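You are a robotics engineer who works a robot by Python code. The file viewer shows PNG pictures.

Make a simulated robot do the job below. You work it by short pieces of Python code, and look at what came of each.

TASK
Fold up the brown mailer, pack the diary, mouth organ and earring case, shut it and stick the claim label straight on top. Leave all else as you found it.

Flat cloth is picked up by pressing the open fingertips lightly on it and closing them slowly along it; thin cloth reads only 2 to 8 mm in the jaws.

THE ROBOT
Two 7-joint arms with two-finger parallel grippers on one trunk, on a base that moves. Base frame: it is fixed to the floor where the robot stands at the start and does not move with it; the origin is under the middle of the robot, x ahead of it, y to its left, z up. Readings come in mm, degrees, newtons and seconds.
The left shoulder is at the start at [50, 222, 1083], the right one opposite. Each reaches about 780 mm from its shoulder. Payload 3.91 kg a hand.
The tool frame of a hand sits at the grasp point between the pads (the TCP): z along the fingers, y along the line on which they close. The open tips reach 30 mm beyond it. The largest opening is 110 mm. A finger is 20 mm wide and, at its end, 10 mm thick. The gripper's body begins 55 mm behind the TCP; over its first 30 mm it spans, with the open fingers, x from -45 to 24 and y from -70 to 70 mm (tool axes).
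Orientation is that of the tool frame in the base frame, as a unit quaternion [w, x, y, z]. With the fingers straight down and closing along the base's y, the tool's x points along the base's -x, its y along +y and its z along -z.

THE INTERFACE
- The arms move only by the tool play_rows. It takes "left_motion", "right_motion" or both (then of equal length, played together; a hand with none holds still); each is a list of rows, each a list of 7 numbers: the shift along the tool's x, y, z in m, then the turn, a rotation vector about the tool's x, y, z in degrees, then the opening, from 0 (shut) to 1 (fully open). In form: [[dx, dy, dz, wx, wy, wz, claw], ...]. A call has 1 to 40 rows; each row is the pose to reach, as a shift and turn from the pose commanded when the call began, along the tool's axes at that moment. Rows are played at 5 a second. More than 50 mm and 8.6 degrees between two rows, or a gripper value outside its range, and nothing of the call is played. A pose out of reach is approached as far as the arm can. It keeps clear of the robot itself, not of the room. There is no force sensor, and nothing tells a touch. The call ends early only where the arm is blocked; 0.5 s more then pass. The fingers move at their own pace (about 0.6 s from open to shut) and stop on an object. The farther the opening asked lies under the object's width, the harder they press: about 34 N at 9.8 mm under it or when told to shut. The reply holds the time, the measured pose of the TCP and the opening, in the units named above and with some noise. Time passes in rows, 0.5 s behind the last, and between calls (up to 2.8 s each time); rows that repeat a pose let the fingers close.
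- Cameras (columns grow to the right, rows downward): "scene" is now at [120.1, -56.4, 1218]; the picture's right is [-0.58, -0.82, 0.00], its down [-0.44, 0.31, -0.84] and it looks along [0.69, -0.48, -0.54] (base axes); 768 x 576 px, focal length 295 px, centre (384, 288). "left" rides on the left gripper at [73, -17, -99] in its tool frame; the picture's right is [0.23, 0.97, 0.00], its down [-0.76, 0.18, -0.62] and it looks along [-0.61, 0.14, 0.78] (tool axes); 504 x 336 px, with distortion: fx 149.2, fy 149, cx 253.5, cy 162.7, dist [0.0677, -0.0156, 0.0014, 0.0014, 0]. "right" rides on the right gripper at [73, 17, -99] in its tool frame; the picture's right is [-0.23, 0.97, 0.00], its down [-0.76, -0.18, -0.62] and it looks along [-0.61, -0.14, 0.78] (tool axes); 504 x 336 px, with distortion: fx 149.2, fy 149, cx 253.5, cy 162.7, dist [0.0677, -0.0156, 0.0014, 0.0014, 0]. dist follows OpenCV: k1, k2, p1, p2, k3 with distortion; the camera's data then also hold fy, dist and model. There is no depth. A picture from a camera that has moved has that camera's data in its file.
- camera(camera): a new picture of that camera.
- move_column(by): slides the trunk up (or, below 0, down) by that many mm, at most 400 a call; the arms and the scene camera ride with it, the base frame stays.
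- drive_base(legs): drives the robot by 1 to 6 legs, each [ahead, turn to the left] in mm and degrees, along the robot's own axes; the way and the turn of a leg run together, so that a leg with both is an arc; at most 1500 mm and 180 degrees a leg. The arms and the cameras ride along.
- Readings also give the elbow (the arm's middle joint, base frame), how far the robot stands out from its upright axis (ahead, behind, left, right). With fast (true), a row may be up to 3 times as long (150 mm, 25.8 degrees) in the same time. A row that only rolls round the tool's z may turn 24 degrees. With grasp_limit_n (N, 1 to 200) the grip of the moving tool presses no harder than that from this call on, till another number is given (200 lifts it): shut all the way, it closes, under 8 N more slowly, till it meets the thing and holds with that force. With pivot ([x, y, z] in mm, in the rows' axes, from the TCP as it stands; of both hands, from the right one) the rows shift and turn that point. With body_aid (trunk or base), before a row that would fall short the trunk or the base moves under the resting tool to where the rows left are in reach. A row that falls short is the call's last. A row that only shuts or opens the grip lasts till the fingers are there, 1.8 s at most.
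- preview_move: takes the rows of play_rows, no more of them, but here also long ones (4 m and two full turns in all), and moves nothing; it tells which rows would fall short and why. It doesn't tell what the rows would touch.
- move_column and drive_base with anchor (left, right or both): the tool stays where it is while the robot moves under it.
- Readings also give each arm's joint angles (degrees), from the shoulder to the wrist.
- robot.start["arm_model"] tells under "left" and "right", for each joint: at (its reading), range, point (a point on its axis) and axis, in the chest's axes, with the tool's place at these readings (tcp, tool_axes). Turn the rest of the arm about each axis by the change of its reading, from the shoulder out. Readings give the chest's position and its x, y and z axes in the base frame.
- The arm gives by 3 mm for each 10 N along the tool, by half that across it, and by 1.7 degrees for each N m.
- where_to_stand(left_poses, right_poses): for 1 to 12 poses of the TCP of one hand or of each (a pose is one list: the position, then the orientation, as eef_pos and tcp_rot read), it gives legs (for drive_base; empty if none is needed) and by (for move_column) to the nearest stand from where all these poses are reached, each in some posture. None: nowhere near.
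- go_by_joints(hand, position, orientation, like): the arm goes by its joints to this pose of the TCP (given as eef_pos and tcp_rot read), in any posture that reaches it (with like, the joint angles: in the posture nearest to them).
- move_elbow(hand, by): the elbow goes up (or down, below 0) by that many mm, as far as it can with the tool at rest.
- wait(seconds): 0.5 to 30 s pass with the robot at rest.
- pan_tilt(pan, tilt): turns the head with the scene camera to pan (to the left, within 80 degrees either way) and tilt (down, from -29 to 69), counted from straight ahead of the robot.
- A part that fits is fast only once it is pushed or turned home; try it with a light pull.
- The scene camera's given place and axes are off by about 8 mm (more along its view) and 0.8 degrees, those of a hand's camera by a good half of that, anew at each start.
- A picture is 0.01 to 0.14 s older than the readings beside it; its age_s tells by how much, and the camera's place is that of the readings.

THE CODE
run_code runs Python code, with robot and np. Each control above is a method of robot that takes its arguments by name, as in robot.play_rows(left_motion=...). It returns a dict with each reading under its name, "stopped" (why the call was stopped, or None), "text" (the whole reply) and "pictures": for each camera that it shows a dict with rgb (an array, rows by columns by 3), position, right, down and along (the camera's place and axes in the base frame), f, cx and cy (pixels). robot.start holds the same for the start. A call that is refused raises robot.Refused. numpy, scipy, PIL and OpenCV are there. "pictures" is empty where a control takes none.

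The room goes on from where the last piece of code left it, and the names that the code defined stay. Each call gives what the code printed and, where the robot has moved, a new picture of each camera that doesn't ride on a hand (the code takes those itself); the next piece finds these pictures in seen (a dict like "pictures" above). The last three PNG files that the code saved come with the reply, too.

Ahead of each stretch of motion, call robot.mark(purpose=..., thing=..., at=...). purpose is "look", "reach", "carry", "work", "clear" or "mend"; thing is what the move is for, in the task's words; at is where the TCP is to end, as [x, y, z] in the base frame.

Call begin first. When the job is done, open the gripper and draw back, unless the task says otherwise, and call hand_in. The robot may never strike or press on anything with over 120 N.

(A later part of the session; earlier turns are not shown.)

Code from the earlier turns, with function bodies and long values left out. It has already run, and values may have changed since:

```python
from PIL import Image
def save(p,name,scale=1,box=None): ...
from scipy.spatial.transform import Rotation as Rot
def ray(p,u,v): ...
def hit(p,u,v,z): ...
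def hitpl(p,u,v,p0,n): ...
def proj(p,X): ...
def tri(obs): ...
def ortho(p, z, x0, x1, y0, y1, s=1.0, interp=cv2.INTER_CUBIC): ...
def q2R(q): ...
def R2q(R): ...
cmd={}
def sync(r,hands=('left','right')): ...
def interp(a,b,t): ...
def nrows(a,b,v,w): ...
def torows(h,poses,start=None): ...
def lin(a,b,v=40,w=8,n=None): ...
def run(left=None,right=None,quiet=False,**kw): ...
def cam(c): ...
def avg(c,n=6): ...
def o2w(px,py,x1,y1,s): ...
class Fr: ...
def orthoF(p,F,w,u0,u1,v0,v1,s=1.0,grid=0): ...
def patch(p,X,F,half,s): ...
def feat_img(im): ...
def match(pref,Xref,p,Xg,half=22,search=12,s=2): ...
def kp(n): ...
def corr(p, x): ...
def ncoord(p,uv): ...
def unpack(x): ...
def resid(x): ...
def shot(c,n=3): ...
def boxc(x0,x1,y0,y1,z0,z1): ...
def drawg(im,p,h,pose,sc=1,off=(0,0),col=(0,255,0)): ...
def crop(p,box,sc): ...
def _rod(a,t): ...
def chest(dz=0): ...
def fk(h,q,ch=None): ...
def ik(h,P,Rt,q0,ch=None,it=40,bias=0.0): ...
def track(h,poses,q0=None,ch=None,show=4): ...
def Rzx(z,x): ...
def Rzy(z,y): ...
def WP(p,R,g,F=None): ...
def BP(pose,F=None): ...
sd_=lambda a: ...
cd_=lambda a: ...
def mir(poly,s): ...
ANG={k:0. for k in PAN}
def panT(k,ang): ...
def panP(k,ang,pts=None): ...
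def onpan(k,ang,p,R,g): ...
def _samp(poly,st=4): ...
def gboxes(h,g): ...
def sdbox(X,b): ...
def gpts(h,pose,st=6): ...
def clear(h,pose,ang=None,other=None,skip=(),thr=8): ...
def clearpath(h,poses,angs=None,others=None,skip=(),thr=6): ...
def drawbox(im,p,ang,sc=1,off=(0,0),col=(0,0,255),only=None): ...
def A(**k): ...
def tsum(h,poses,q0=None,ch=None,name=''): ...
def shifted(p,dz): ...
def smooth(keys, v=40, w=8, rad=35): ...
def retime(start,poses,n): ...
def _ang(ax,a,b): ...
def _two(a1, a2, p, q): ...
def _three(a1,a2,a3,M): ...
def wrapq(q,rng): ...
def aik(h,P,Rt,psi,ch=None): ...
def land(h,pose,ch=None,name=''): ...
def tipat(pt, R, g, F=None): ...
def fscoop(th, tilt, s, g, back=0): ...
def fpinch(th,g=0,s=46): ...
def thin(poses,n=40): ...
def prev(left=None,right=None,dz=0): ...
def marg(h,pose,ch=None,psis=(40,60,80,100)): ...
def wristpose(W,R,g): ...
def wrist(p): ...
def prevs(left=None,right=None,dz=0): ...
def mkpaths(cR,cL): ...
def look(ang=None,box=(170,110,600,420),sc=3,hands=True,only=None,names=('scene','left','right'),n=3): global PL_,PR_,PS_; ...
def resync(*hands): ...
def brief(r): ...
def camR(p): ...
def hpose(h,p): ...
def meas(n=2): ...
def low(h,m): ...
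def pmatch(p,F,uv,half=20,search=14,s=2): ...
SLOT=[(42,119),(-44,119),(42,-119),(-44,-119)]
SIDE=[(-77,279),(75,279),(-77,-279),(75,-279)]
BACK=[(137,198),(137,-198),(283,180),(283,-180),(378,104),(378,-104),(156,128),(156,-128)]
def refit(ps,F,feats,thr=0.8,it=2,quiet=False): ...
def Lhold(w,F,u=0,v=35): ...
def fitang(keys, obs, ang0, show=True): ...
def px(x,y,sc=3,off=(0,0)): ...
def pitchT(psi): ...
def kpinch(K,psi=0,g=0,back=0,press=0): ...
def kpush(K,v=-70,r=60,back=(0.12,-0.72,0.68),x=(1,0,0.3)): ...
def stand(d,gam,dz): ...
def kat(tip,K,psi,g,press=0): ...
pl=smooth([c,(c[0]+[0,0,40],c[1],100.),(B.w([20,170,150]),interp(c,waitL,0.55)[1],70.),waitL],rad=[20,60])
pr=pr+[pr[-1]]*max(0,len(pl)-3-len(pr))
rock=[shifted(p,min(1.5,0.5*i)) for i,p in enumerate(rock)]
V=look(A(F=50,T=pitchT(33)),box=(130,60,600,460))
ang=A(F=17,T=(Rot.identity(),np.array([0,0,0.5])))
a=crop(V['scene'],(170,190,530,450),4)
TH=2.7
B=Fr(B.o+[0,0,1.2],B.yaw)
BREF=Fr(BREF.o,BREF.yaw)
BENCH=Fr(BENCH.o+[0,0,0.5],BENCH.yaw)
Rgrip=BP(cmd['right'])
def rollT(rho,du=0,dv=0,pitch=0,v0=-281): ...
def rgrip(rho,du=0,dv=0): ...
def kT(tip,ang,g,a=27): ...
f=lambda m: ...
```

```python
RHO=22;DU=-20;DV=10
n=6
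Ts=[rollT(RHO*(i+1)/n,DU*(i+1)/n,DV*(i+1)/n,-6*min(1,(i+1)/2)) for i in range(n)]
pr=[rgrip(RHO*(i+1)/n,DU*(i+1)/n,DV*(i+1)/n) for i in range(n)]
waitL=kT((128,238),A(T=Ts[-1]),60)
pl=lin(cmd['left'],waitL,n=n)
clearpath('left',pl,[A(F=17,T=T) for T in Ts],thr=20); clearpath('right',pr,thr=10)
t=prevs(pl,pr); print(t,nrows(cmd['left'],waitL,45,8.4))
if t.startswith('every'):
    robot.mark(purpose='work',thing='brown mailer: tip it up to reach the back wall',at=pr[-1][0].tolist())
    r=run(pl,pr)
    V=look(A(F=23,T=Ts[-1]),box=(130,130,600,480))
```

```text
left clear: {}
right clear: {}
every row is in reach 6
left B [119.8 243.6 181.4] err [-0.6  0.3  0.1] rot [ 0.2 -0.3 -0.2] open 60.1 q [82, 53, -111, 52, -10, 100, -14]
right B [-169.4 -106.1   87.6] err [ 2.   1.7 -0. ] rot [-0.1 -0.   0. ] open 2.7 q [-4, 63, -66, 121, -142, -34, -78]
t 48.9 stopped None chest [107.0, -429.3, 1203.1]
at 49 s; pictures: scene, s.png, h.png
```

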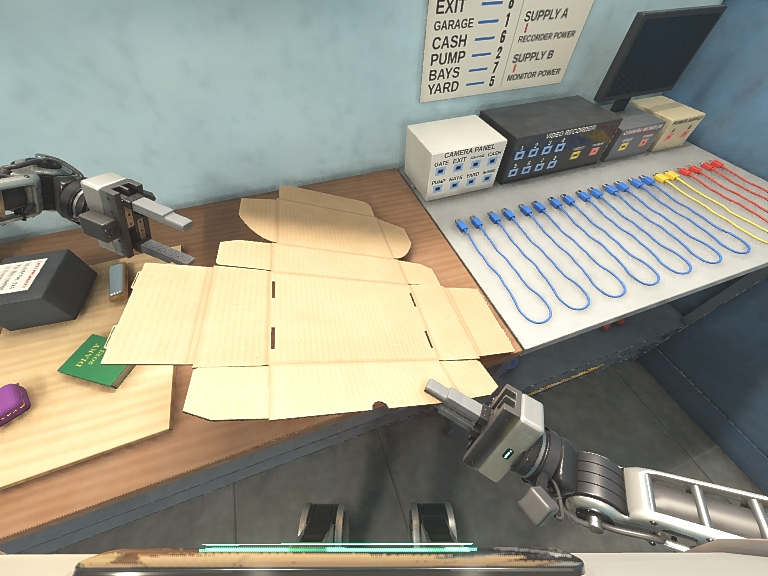

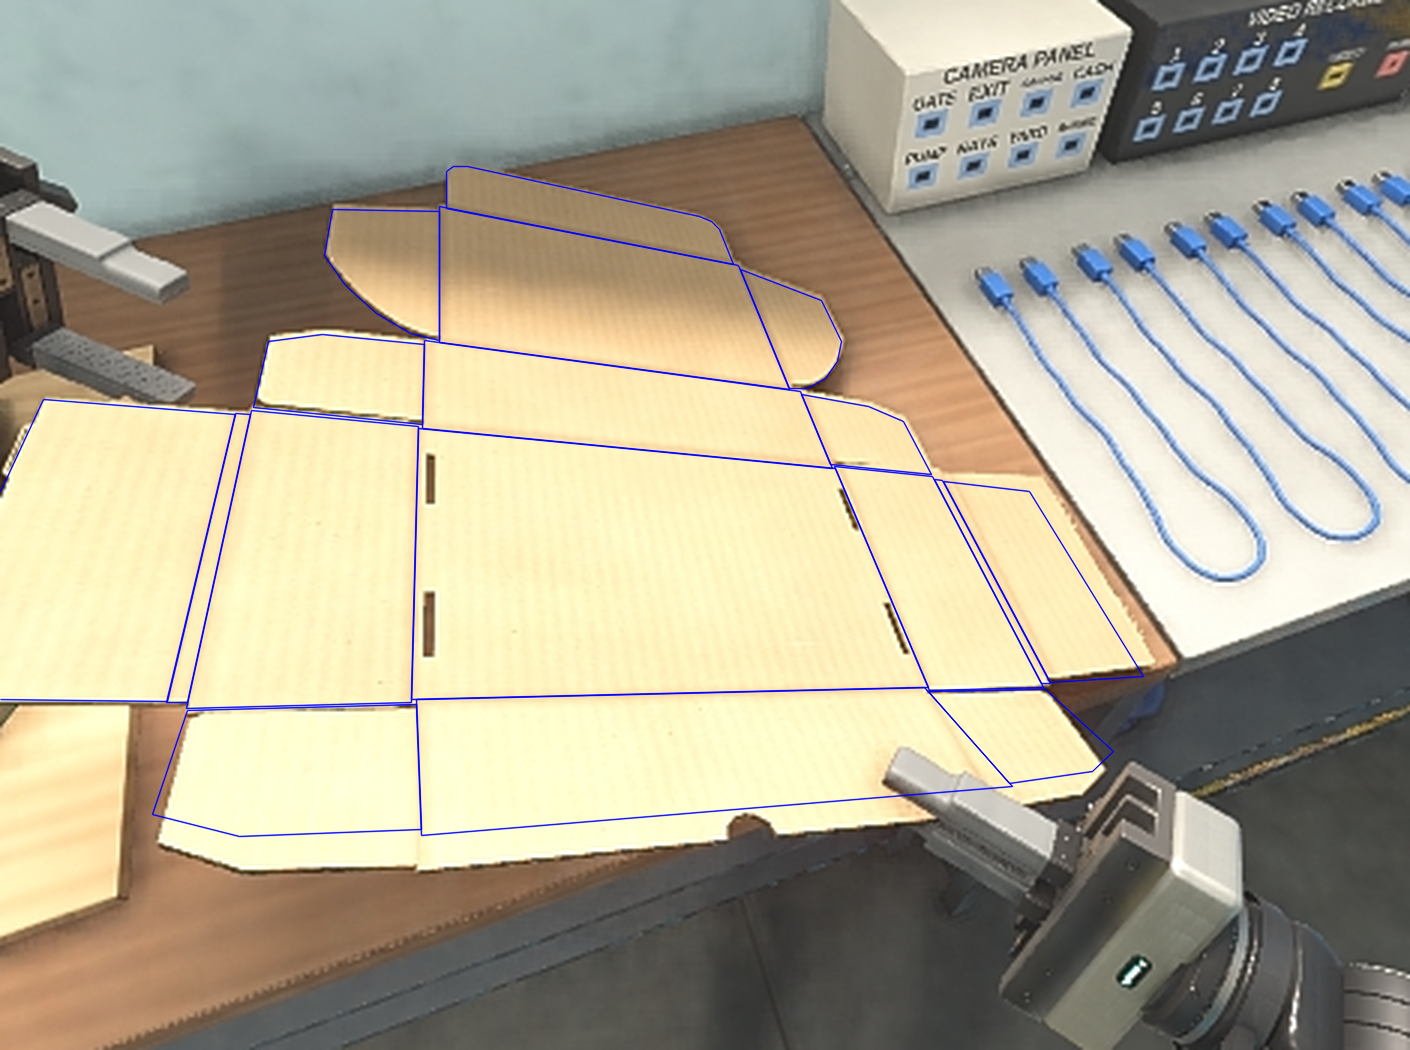

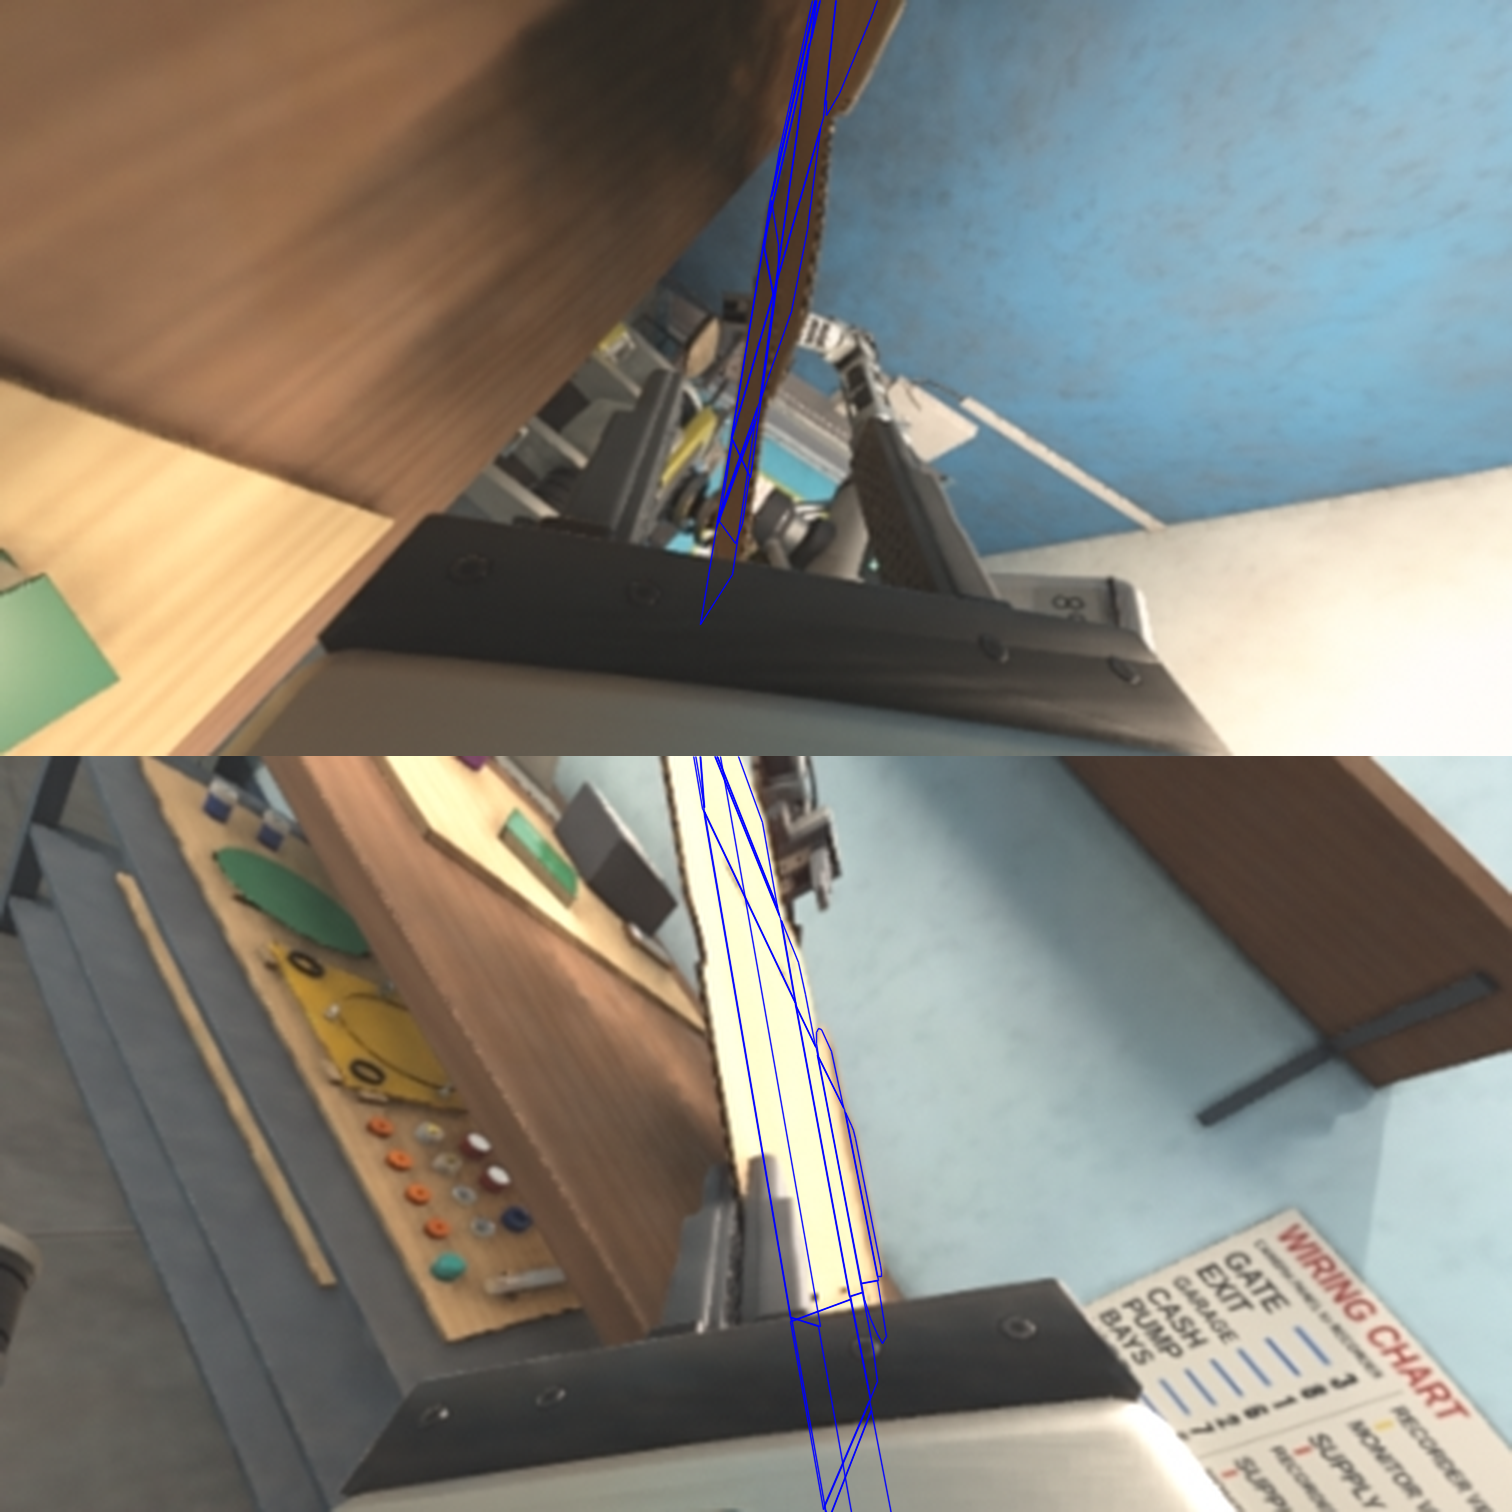

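```python
TIPK=(134,108)
a0=A(F=11,T=rollT(RHO,DU,DV,-5.7))
ent=lin(cmd['left'],kT(TIPK,a0,30),v=28)
ent+=[kT(TIPK,a0,10),kT(TIPK,a0,0),kT(TIPK,a0,0)]
n=8; ph=[]; 
for i in range(1,n+1):
    s=i/n; ph.append((RHO*(1-s),DV*(1-s),-5.7*(1-s),52*s))
angs=[A(F=17+p,K=K,T=rollT(rho,DU,dv,p)) for rho,dv,p,K in ph]
pl=[kT(TIPK,a,0) for a in angs]; pr=[rgrip(rho,DU,dv) for rho,dv,p,K in ph]
Ks=list(range(60,137,8)); angs2=[A(F=17,K=K,T=rollT(0,DU,0,0)) for K in Ks]
pl2=[shifted(kT(TIPK,a,0),-1.0) for a in angs2]
clearpath('left',ent[:-3],a0,thr=6)
clearpath('left',pl+pl2,angs+angs2,pr,skip=('K','KL','DL','lid'),thr=12)
clearpath('right',pr+[pr[-1]]*len(pl2),angs+angs2,skip=('F','FR'),thr=25)
print([nrows(a,b,49,8.5) for a,b in zip([ent[-1]]+pl+pl2,pl+pl2)])
t=prevs(ent+pl+pl2,[cmd['right']]*len(ent)+pr); print(t)
if t.startswith('every'):
    robot.mark(purpose='reach',thing='brown mailer: back wall',at=ent[-1][0].tolist())
    r=run(ent)
    V=look(a0,box=(130,130,600,480),names=('scene','left'))
```

```text
left clear: {('bulge', 'KL'): (0.3, 4), ('cam', 'DL'): (-2.4, 4)}
left clear: {('body', 'SL'): (11.9, 17), ('bulge', 'SL'): (10.5, 17), ('bulge', 'PL'): (9.9, 17), ('bulge', 'IL'): (10.3, 17)}
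right clear: {('tip+', 'bench'): (24.4, 7), ('tip-', 'bench'): (23.2, 17)}
[1, 1, 1, 1, 1, 1, 1, 1, 1, 1, 1, 1, 1, 1, 1, 1, 1, 1]
every row is in reach
left B [124.3 122.3 132.7] err [-2.2 -0.2 -0.4] rot [-0.1 -0.1 -0.4] open 2.5 q [78, 40, -111, 53, -7, 86, -13]
right B [-169.3 -106.1   87.1] err [ 2.1  1.7 -0.5] rot [-0.2  0.   0. ] open 2.7 q [-3, 63, -66, 121, -142, -34, -77]
t 51.3 stopped None chest [107.0, -429.3, 1202.8]
at 51 s; pictures: scene, s.png, h.png
```

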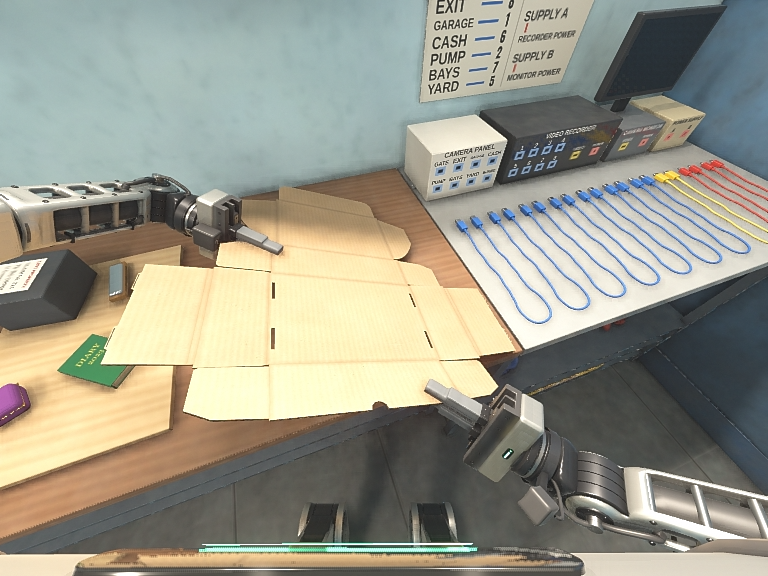

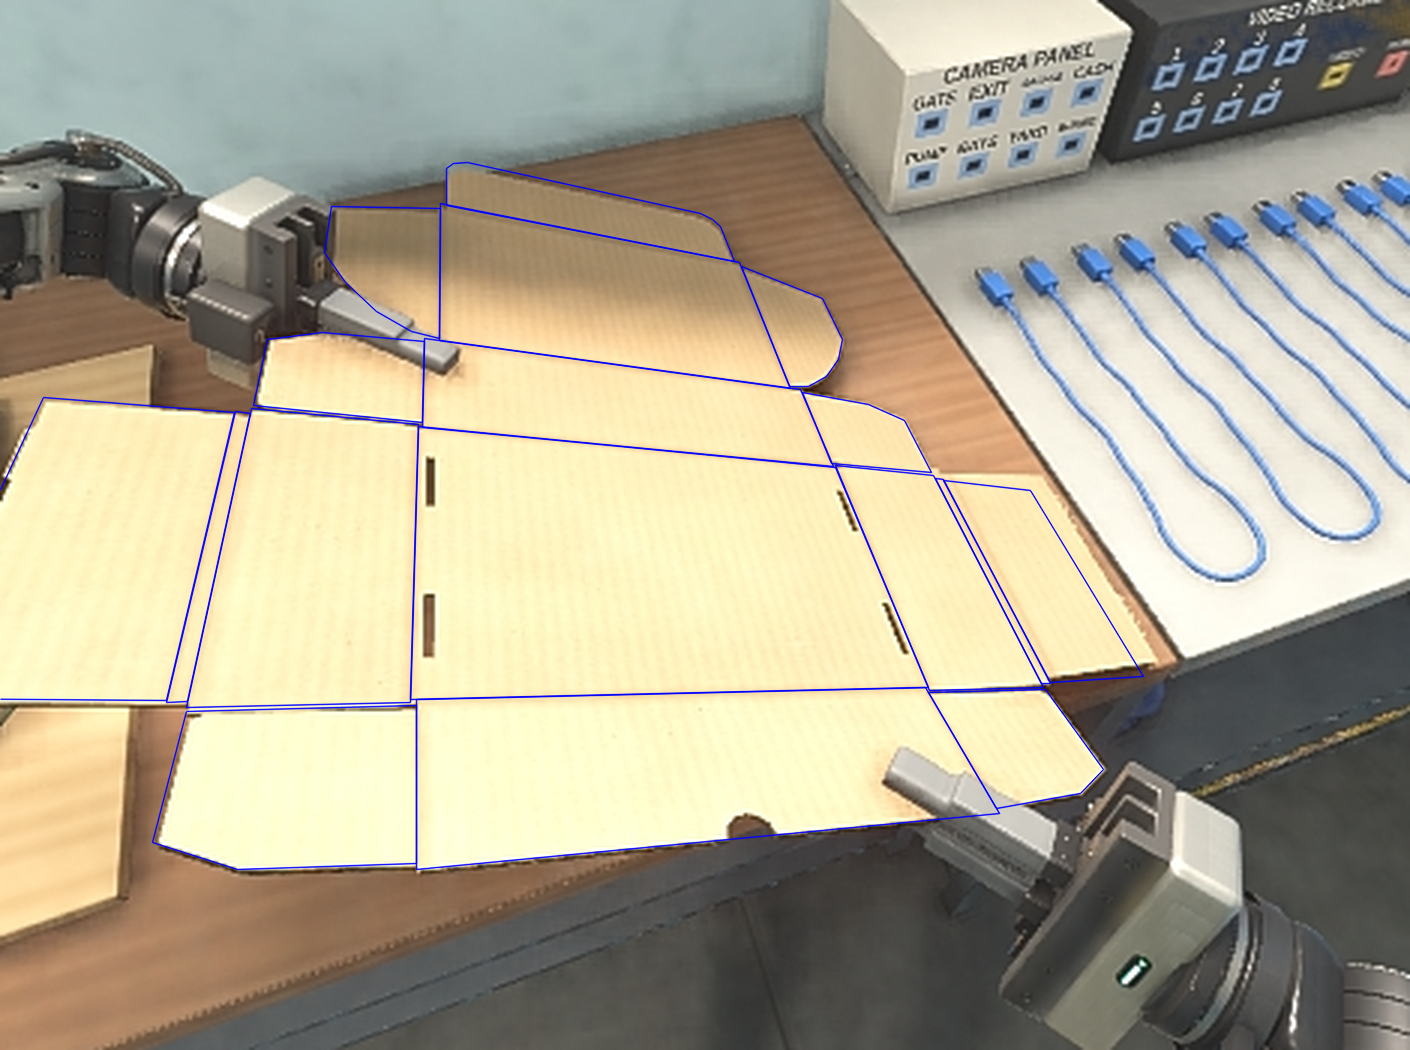

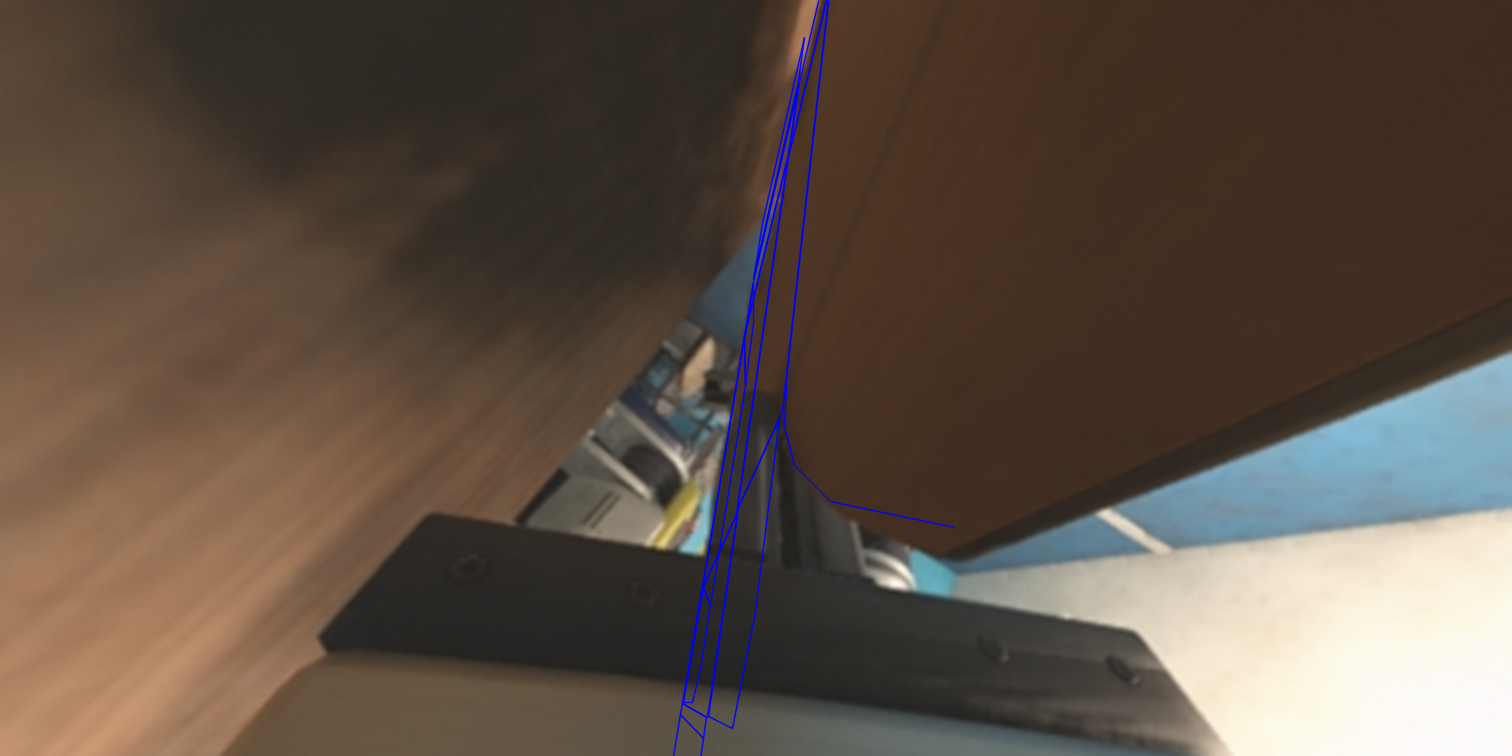

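```python
robot.mark(purpose='work',thing='brown mailer: back wall',at=pl[-1][0].tolist())
r=run(pl,pr)
V=look(angs[-1],box=(130,100,600,480),names=('scene','right'))
```

```text
left B [100.7 136.5  51.9] err [-1.   1.8 -0. ] rot [-0.2  0.3 -0.5] open 2.5 q [63, 47, -99, 62, -15, 70, -78]
right B [-168.9  -94.8   19.7] err [ 2.6  1.1 -0.2] rot [ 0.1 -0.   0.3] open 2.7 q [-10, 57, -58, 118, -140, -16, -97]
t 53.4 stopped None chest [106.9, -429.3, 1202.9]
at 53 s; pictures: scene, s.png, h.png
```

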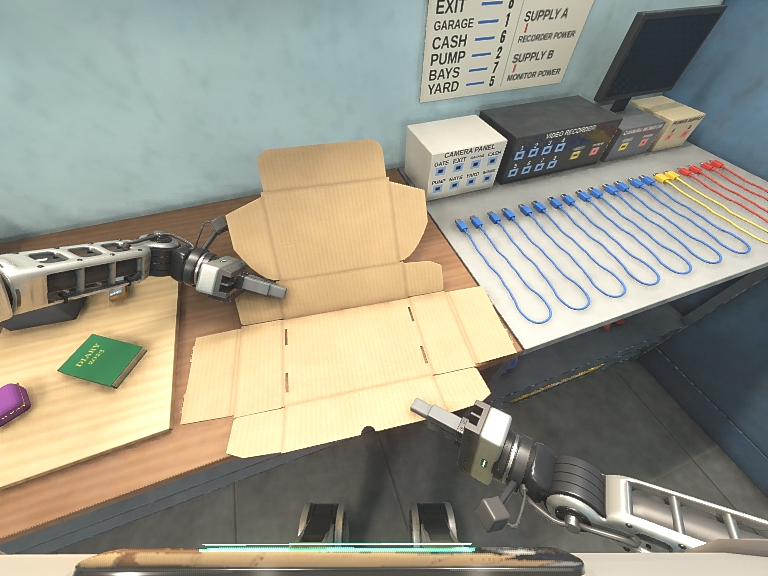

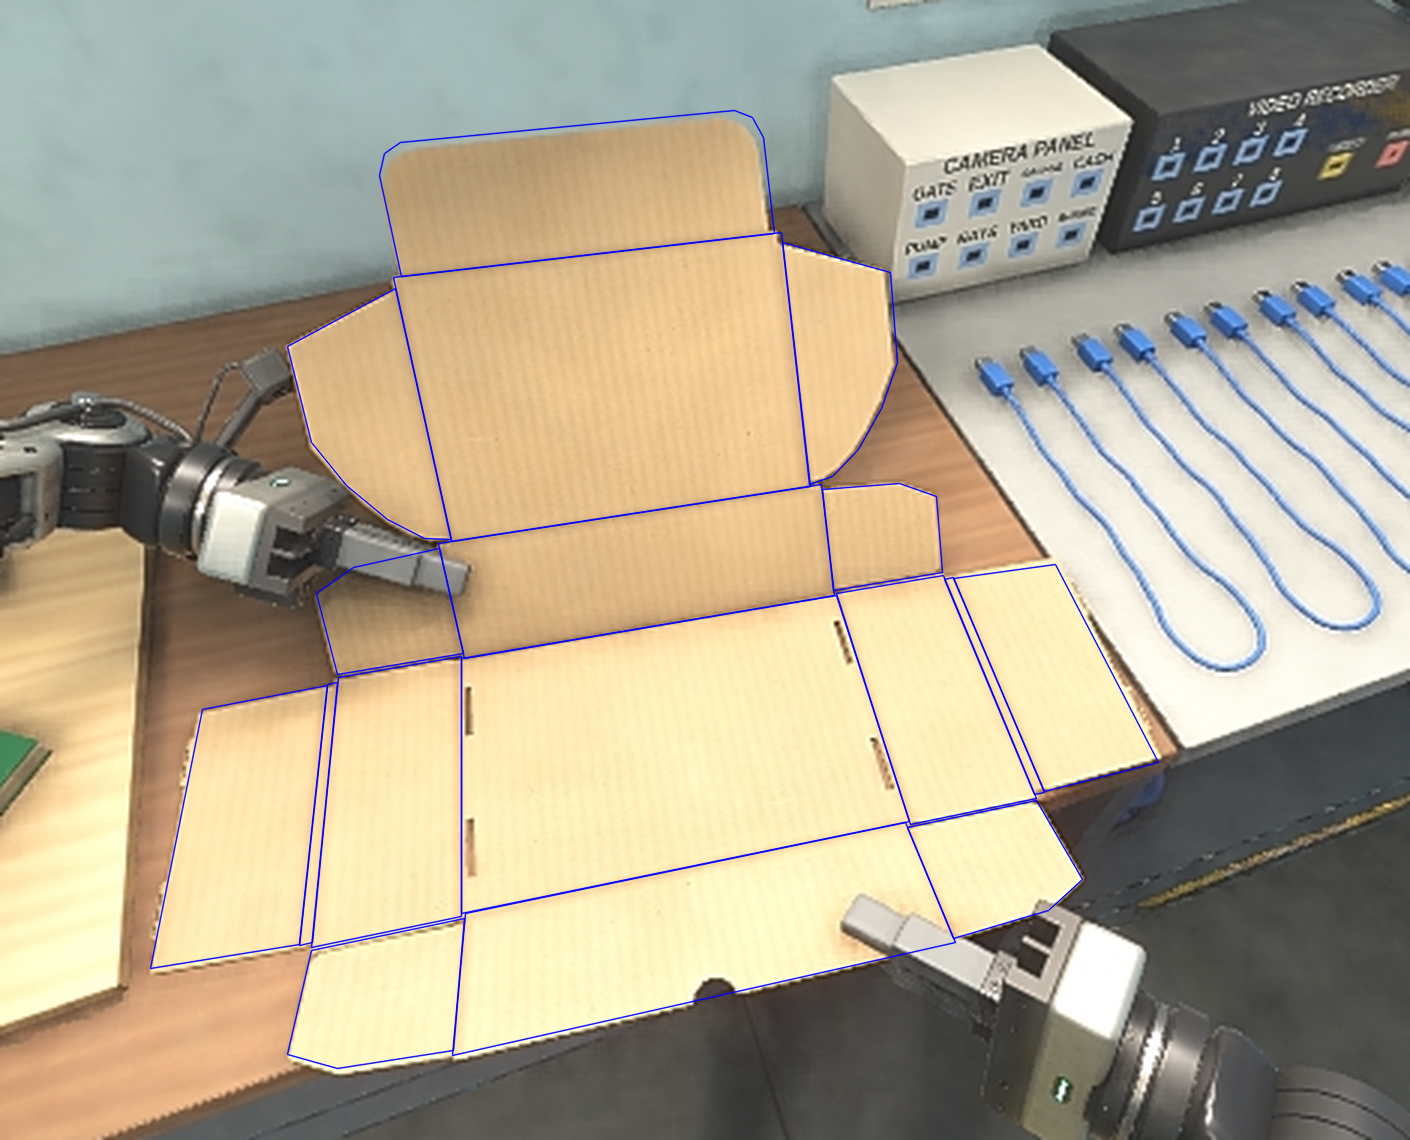

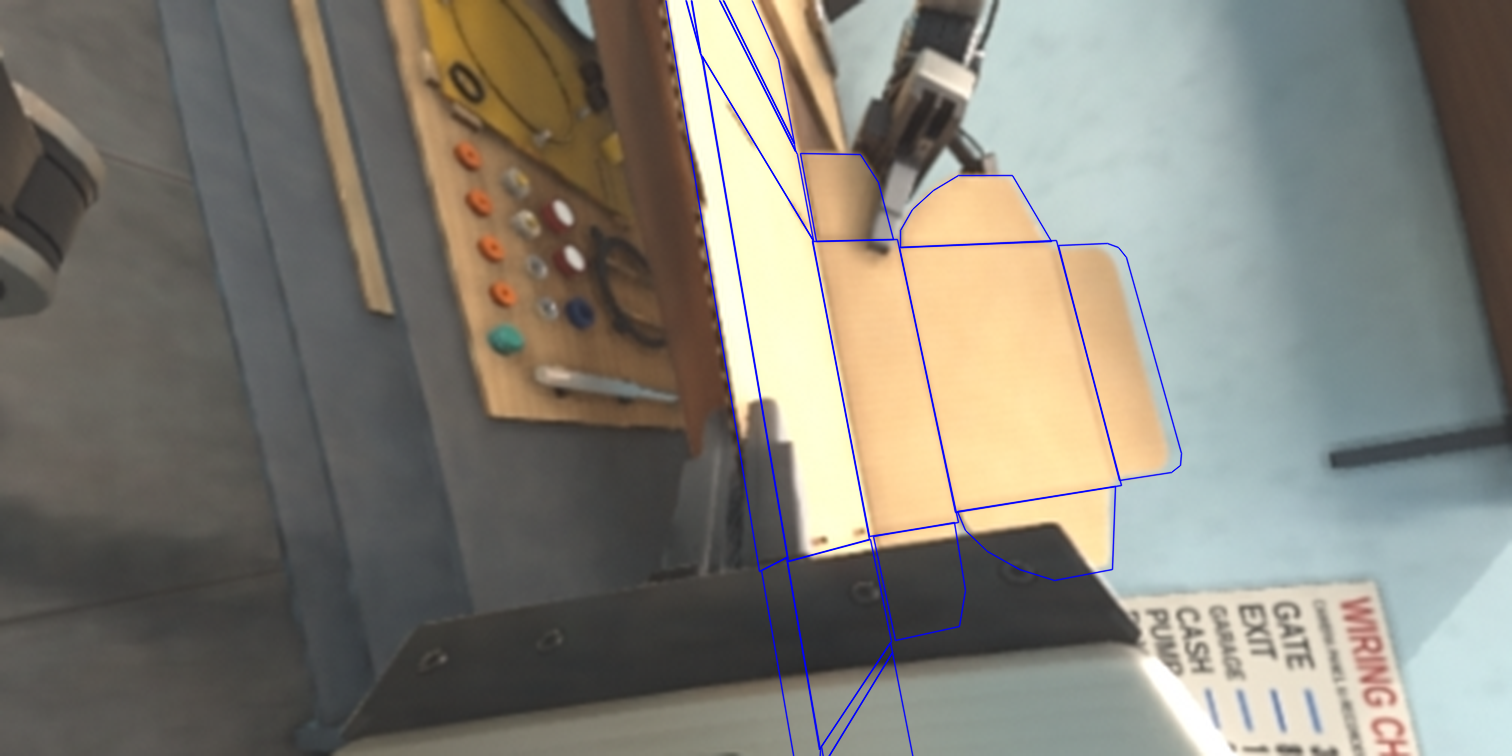

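```python
Bp=B
B=refit([V['scene']],Fr(Bp.w([DU,0,0]),Bp.yaw),SLOT+SIDE)
print(Bp.l(B.o),B.yaw-Bp.yaw)
Bm=B; B=Fr(Bp.w([DU,0,0]),Bp.yaw)
def kpush(K,v=-25,r=58,back=(0.2,-0.62,0.76),x=(1,0,0),off=0):
    R=Rzx(-np.array(back),x); Rk,t=panT('K',A(K=K)); n=-Rk.apply([0,0,1.]); c=Rk.apply([80.+r,v,-TH/2-off])+t
    cs=R.apply(boxc(-10,10,-10,10,30,30)); d=cs@n; return WP(c-R.apply([0,0,30.])+n*((R.apply([0,0,30.])@n)-d.min()),R,0)
ANG['F']=50.
rel=[fpinch(t,g,37) for t,g in((24,0),(32,0),(40,0),(48,4),(54,24))]
out=fpinch(56,34,-14)
tgt=kpush(136,off=12)
pr=rel+smooth([rel[-1],out,(B.w([-95,-255,150]),interp(out,tgt,0.45)[1],15.),(B.w([85,-200,150]),interp(out,tgt,0.85)[1],0.),tgt],rad=[25,70,60],v=42)
Ks=np.concatenate([np.linspace(52,96,8)[1:],np.linspace(96,136,len(pr)-9)[1:]]); Ks=np.concatenate([Ks,[136]*(len(pr)-len(Ks))])
pl=[shifted(kT(TIPK,A(K=K),0),-1.5*min(1,(i+1)/3)) for i,K in enumerate(Ks)]
angs=[A(K=K,F=F) for K,F in zip(Ks,[24,32,40,48]+[50]*50)]
clearpath('right',pr[5:],angs[5:],pl[5:],thr=15)
push=[kpush(K) for K in(136,142,149,156,162,167,170)]
backp=[kpush(K,back=(0.2+0.15*max(0,(135-K))/35,-0.62,0.76)) for K in(160,148,136,124,112,100)]
clearpath('right',push+backp,[A(K=K) for K in(136,142,149,156,162,167,170,160,148,136,124,112,100)],thr=10)
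print(len(pr),prevs(pl,pr)); print(prevs(right=pr+push+backp)); print(np.linalg.norm(pl[0][0]-cmd['left'][0]),np.linalg.norm(pr[0][0]-cmd['right'][0]))
```

```text
fit n 6 res 4.3 1.63 vs ref [-15.5  -2.5   1.2] 4.36
[-21.47   0.29   0.  ] 0.4185045980306299
right clear: {('tip-', 'F'): (6.3, 0), ('fin-', 'F'): (14.4, 0), ('tip-', 'FR'): (9.5, 0), ('tip+', 'K'): (12.1, 17)}
right clear: {('tip+', 'K'): (0.0, 10), ('tip-', 'K'): (1.4, 12), ('tip+', 'lid'): (8.4, 6), ('tip+', 'base'): (8.5, 6), ('tip-', 'lid'): (6.2, 12), ('bulge', 'lid'): (4.9, 12), ('bulge', 'DR'): (4.9, 12)}
23 every row is in reach
every row is in reach
7.1406275595797295 8.984097628558699
at 53 s; pictures: scene
```

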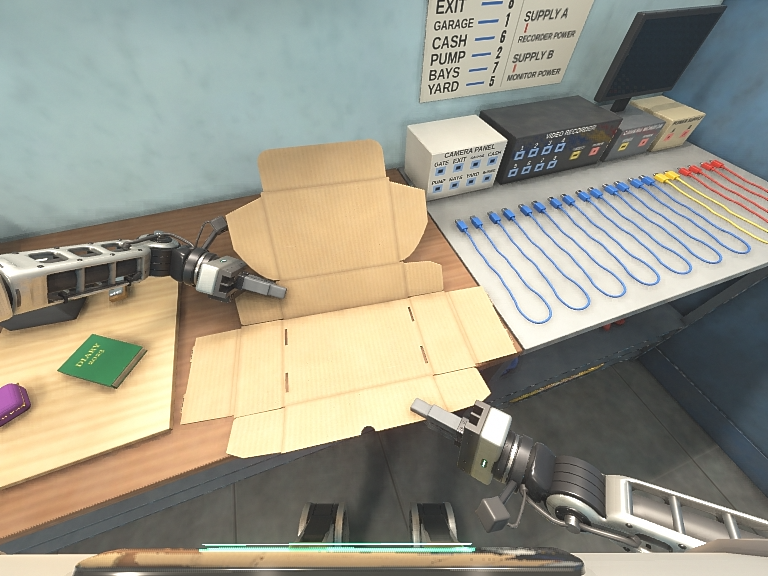

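```python
pr=pr[:5]+[fpinch(55,32,34)]+pr[5:]
Ks=np.concatenate([np.linspace(52,96,9)[1:],np.linspace(96,136,len(pr)-10)[1:]]); Ks=np.concatenate([Ks,[136]*(len(pr)-len(Ks))])
pl=[shifted(kT(TIPK,A(K=K),0),-1.5*min(1,(i+1)/3)) for i,K in enumerate(Ks)]
robot.mark(purpose='work',thing='brown mailer: back wall',at=pr[-1][0].tolist())
r=run(pl,pr)
V=look(A(K=136),box=(130,130,600,510))
```

```text
left B [ 30.  136.9  45.5] err [-1.4  2.1  1.4] rot [ 0.4  0.1 -0.4] open 2.5 q [7, 66, -51, 109, -14, 18, -172]
right B [ 61.9 -42.9  77.6] err [ 1.2  0.7 -1.1] rot [0.1 0.2 0. ] open 0.0 q [48, 14, -51, 74, -97, 88, 29]
t 58.6 stopped None chest [106.7, -429.6, 1204.7]
at 59 s; pictures: scene, s.png, h.png
```

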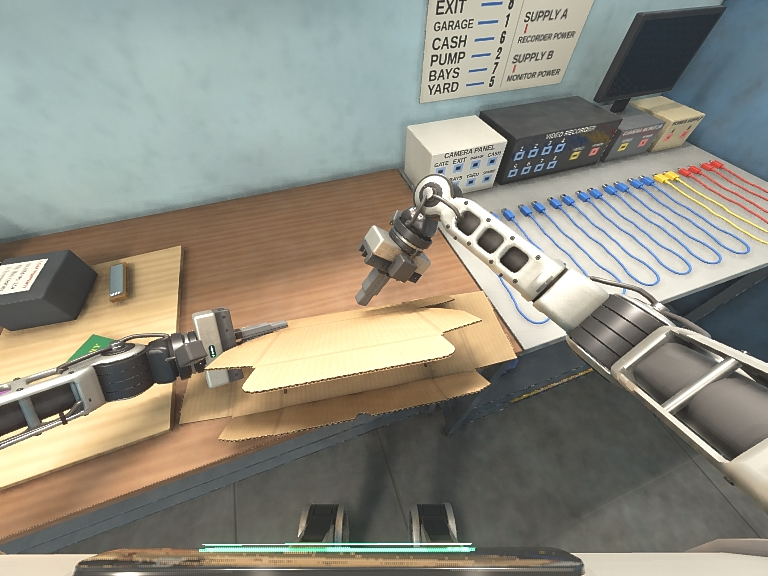

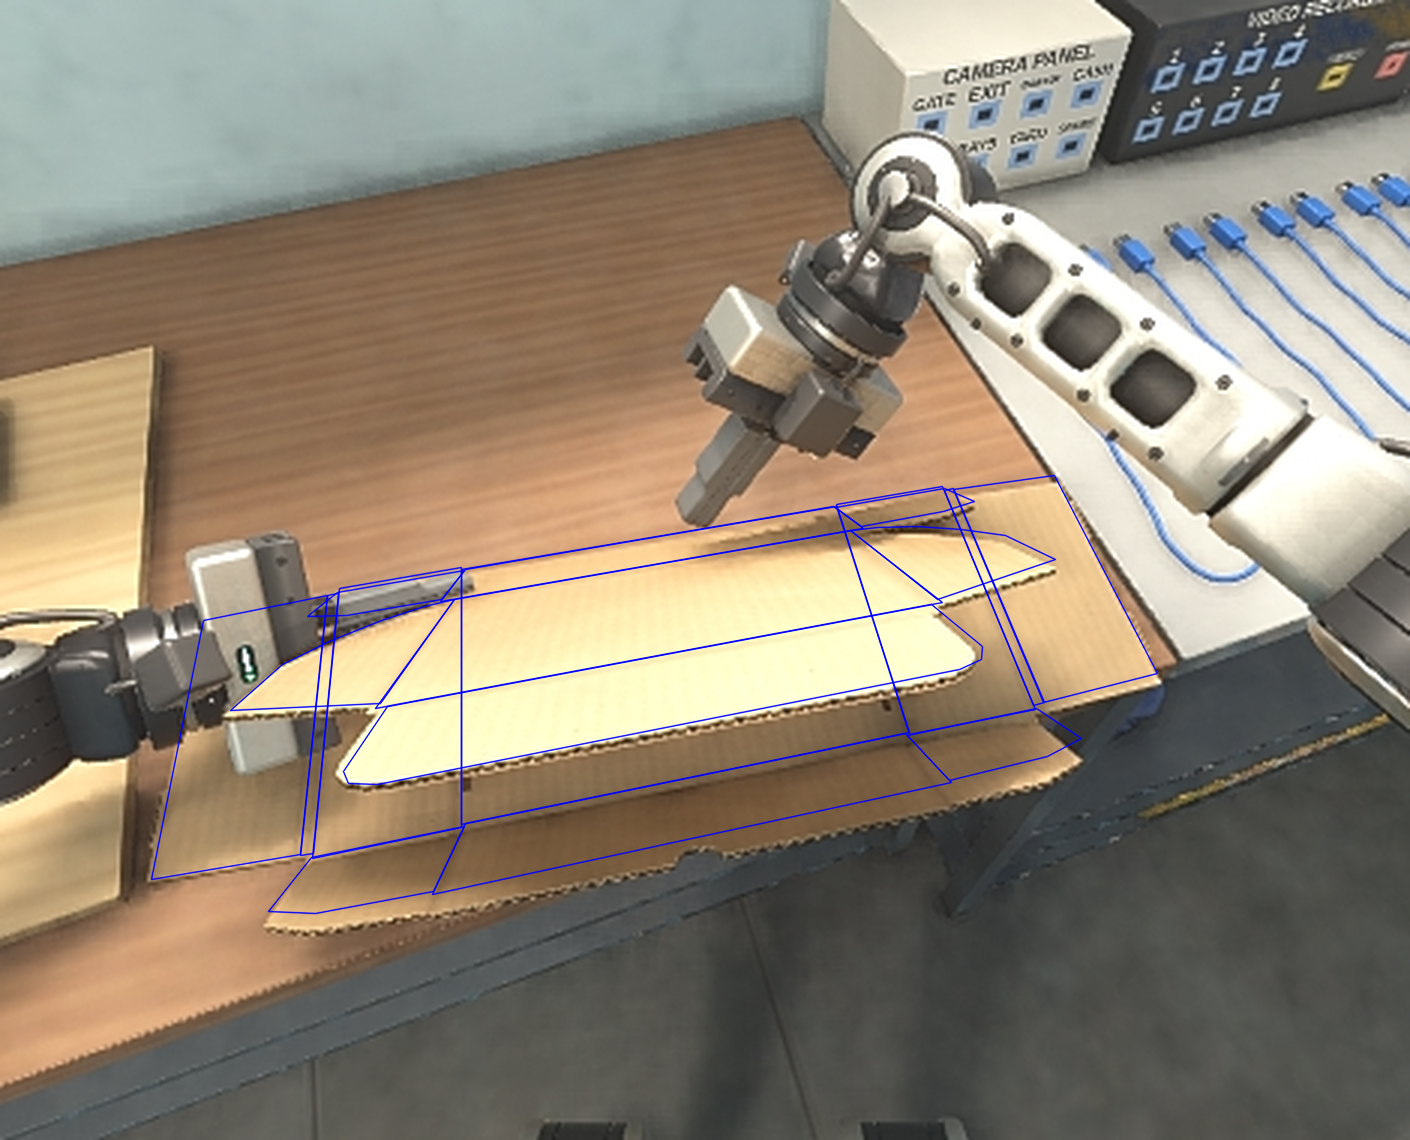

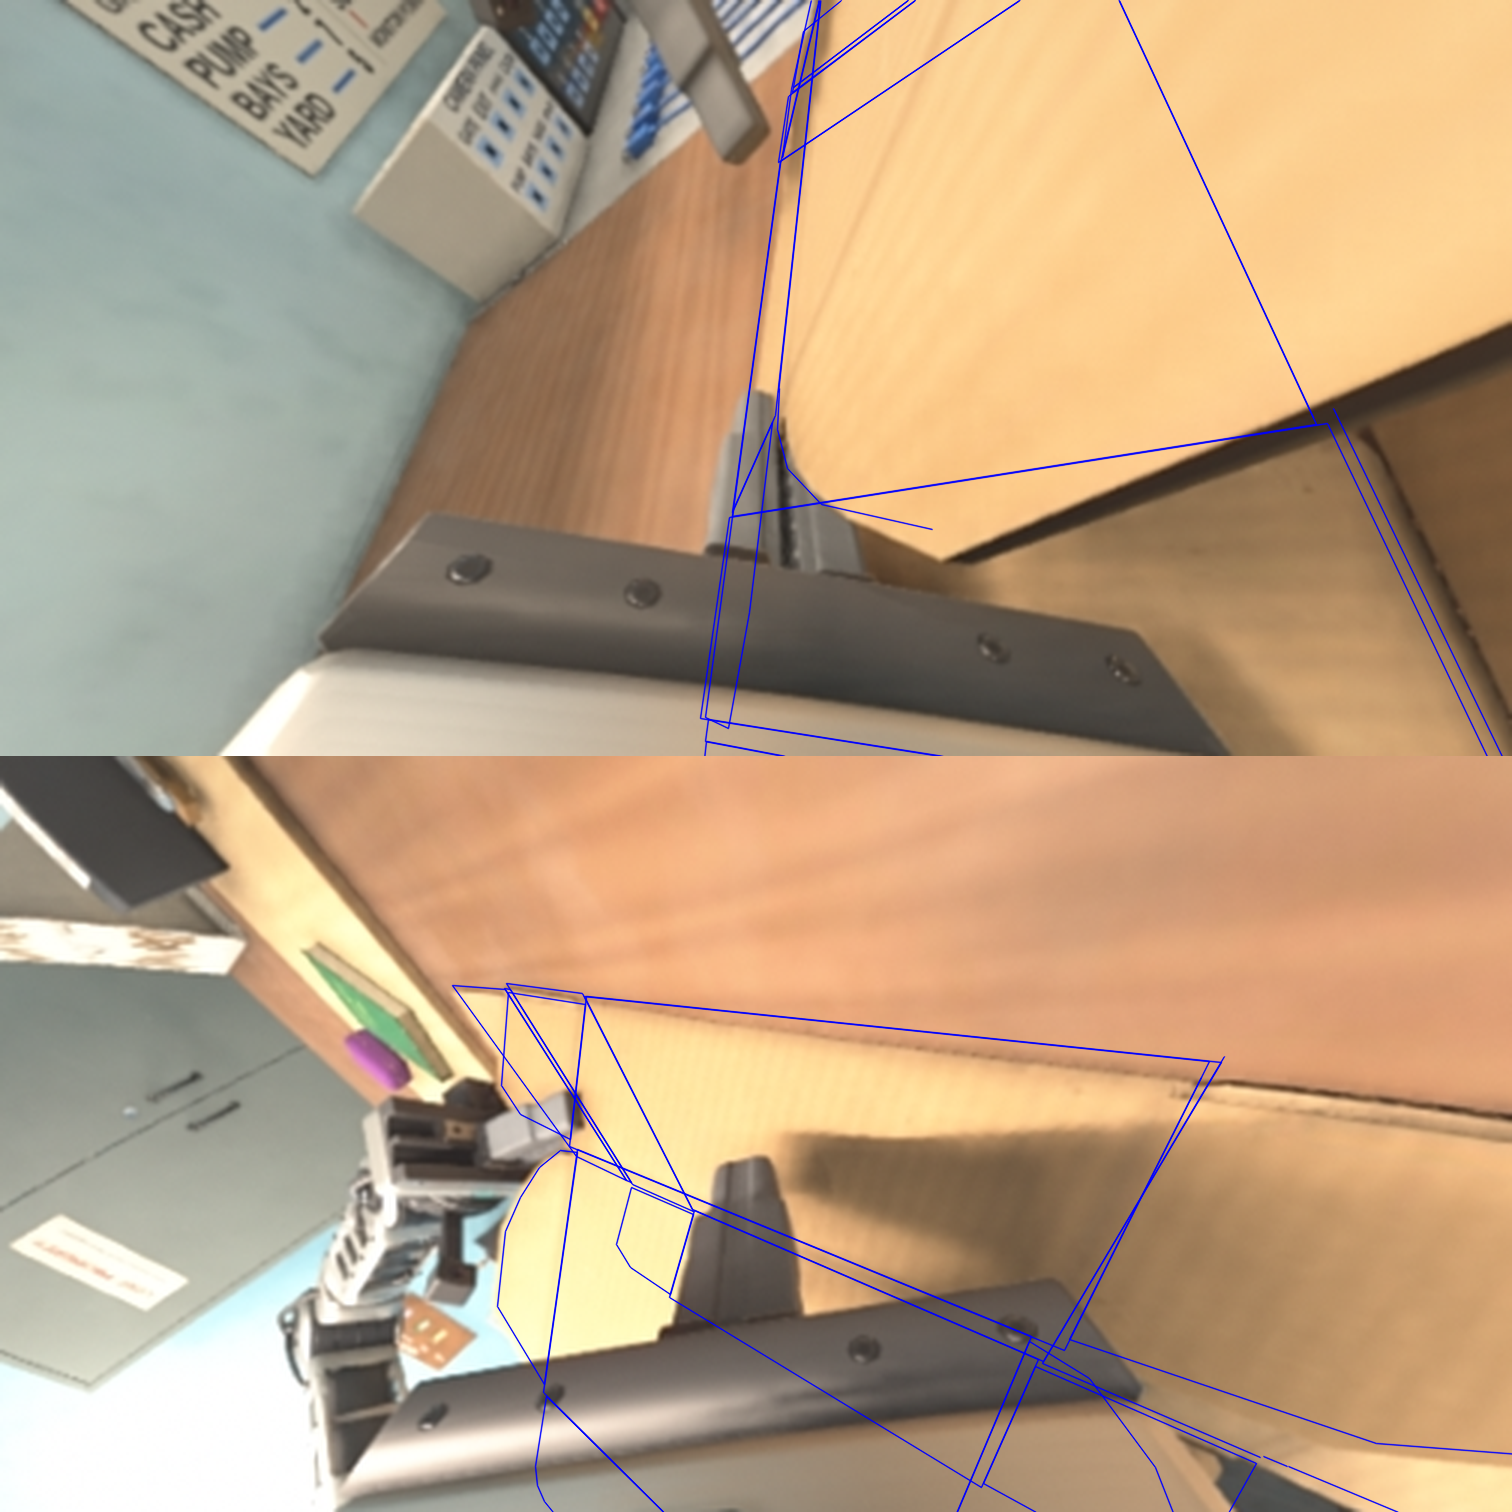

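```python
Lp0=cmd['left']
B=Fr(B.w([-3,0,0]),B.yaw-0.8)
Lo=lambda g,back:(Lp0[0]+[0,0,1.5]-Lp0[1].apply([0,0,back]),Lp0[1],float(g))
pr=[kpush(136,off=6),kpush(136,off=0),kpush(137),kpush(138),kpush(140),kpush(141),kpush(141),kpush(141),kpush(142)]+[kpush(K) for K in(147,153,159,164,168,172)]
pl=[Lp0,Lo(0,0),Lo(26,0),Lo(28,0),Lo(30,4),Lo(30,25),Lo(30,60),Lo(30,95),Lo(30,115)]
t=prevs(pl,pr); print(t)
clearpath('left',pl[-2:],A(K=150),thr=15); clearpath('left',pl[-1:],A(K=172),thr=15)
if t.startswith('every'):
    robot.mark(purpose='work',thing='brown mailer: press the back wall over',at=pr[-1][0].tolist())
    r=run(pl,pr)
    ANG['F']=35.
    V=look(A(K=172),box=(130,130,600,510))
```

```text
every row is in reach
left clear: {}
left clear: {}
left B [ -7.  239.2  82.3] err [-0.5  2.1  0.4] rot [ 0.2 -0.2 -0.4] open 30.5 q [-49, 72, 7, 113, -16, 35, -172]
right B [ 36.6 -43.1  56.7] err [ 7.   0.5 19.5] rot [ 2.  -0.3 -0.2] open 0.0 q [42, 18, -51, 81, -98, 85, 29]
t 62.7 stopped None chest [106.0, -428.2, 1203.0]
at 68 s; pictures: scene, s.png, h.png
```

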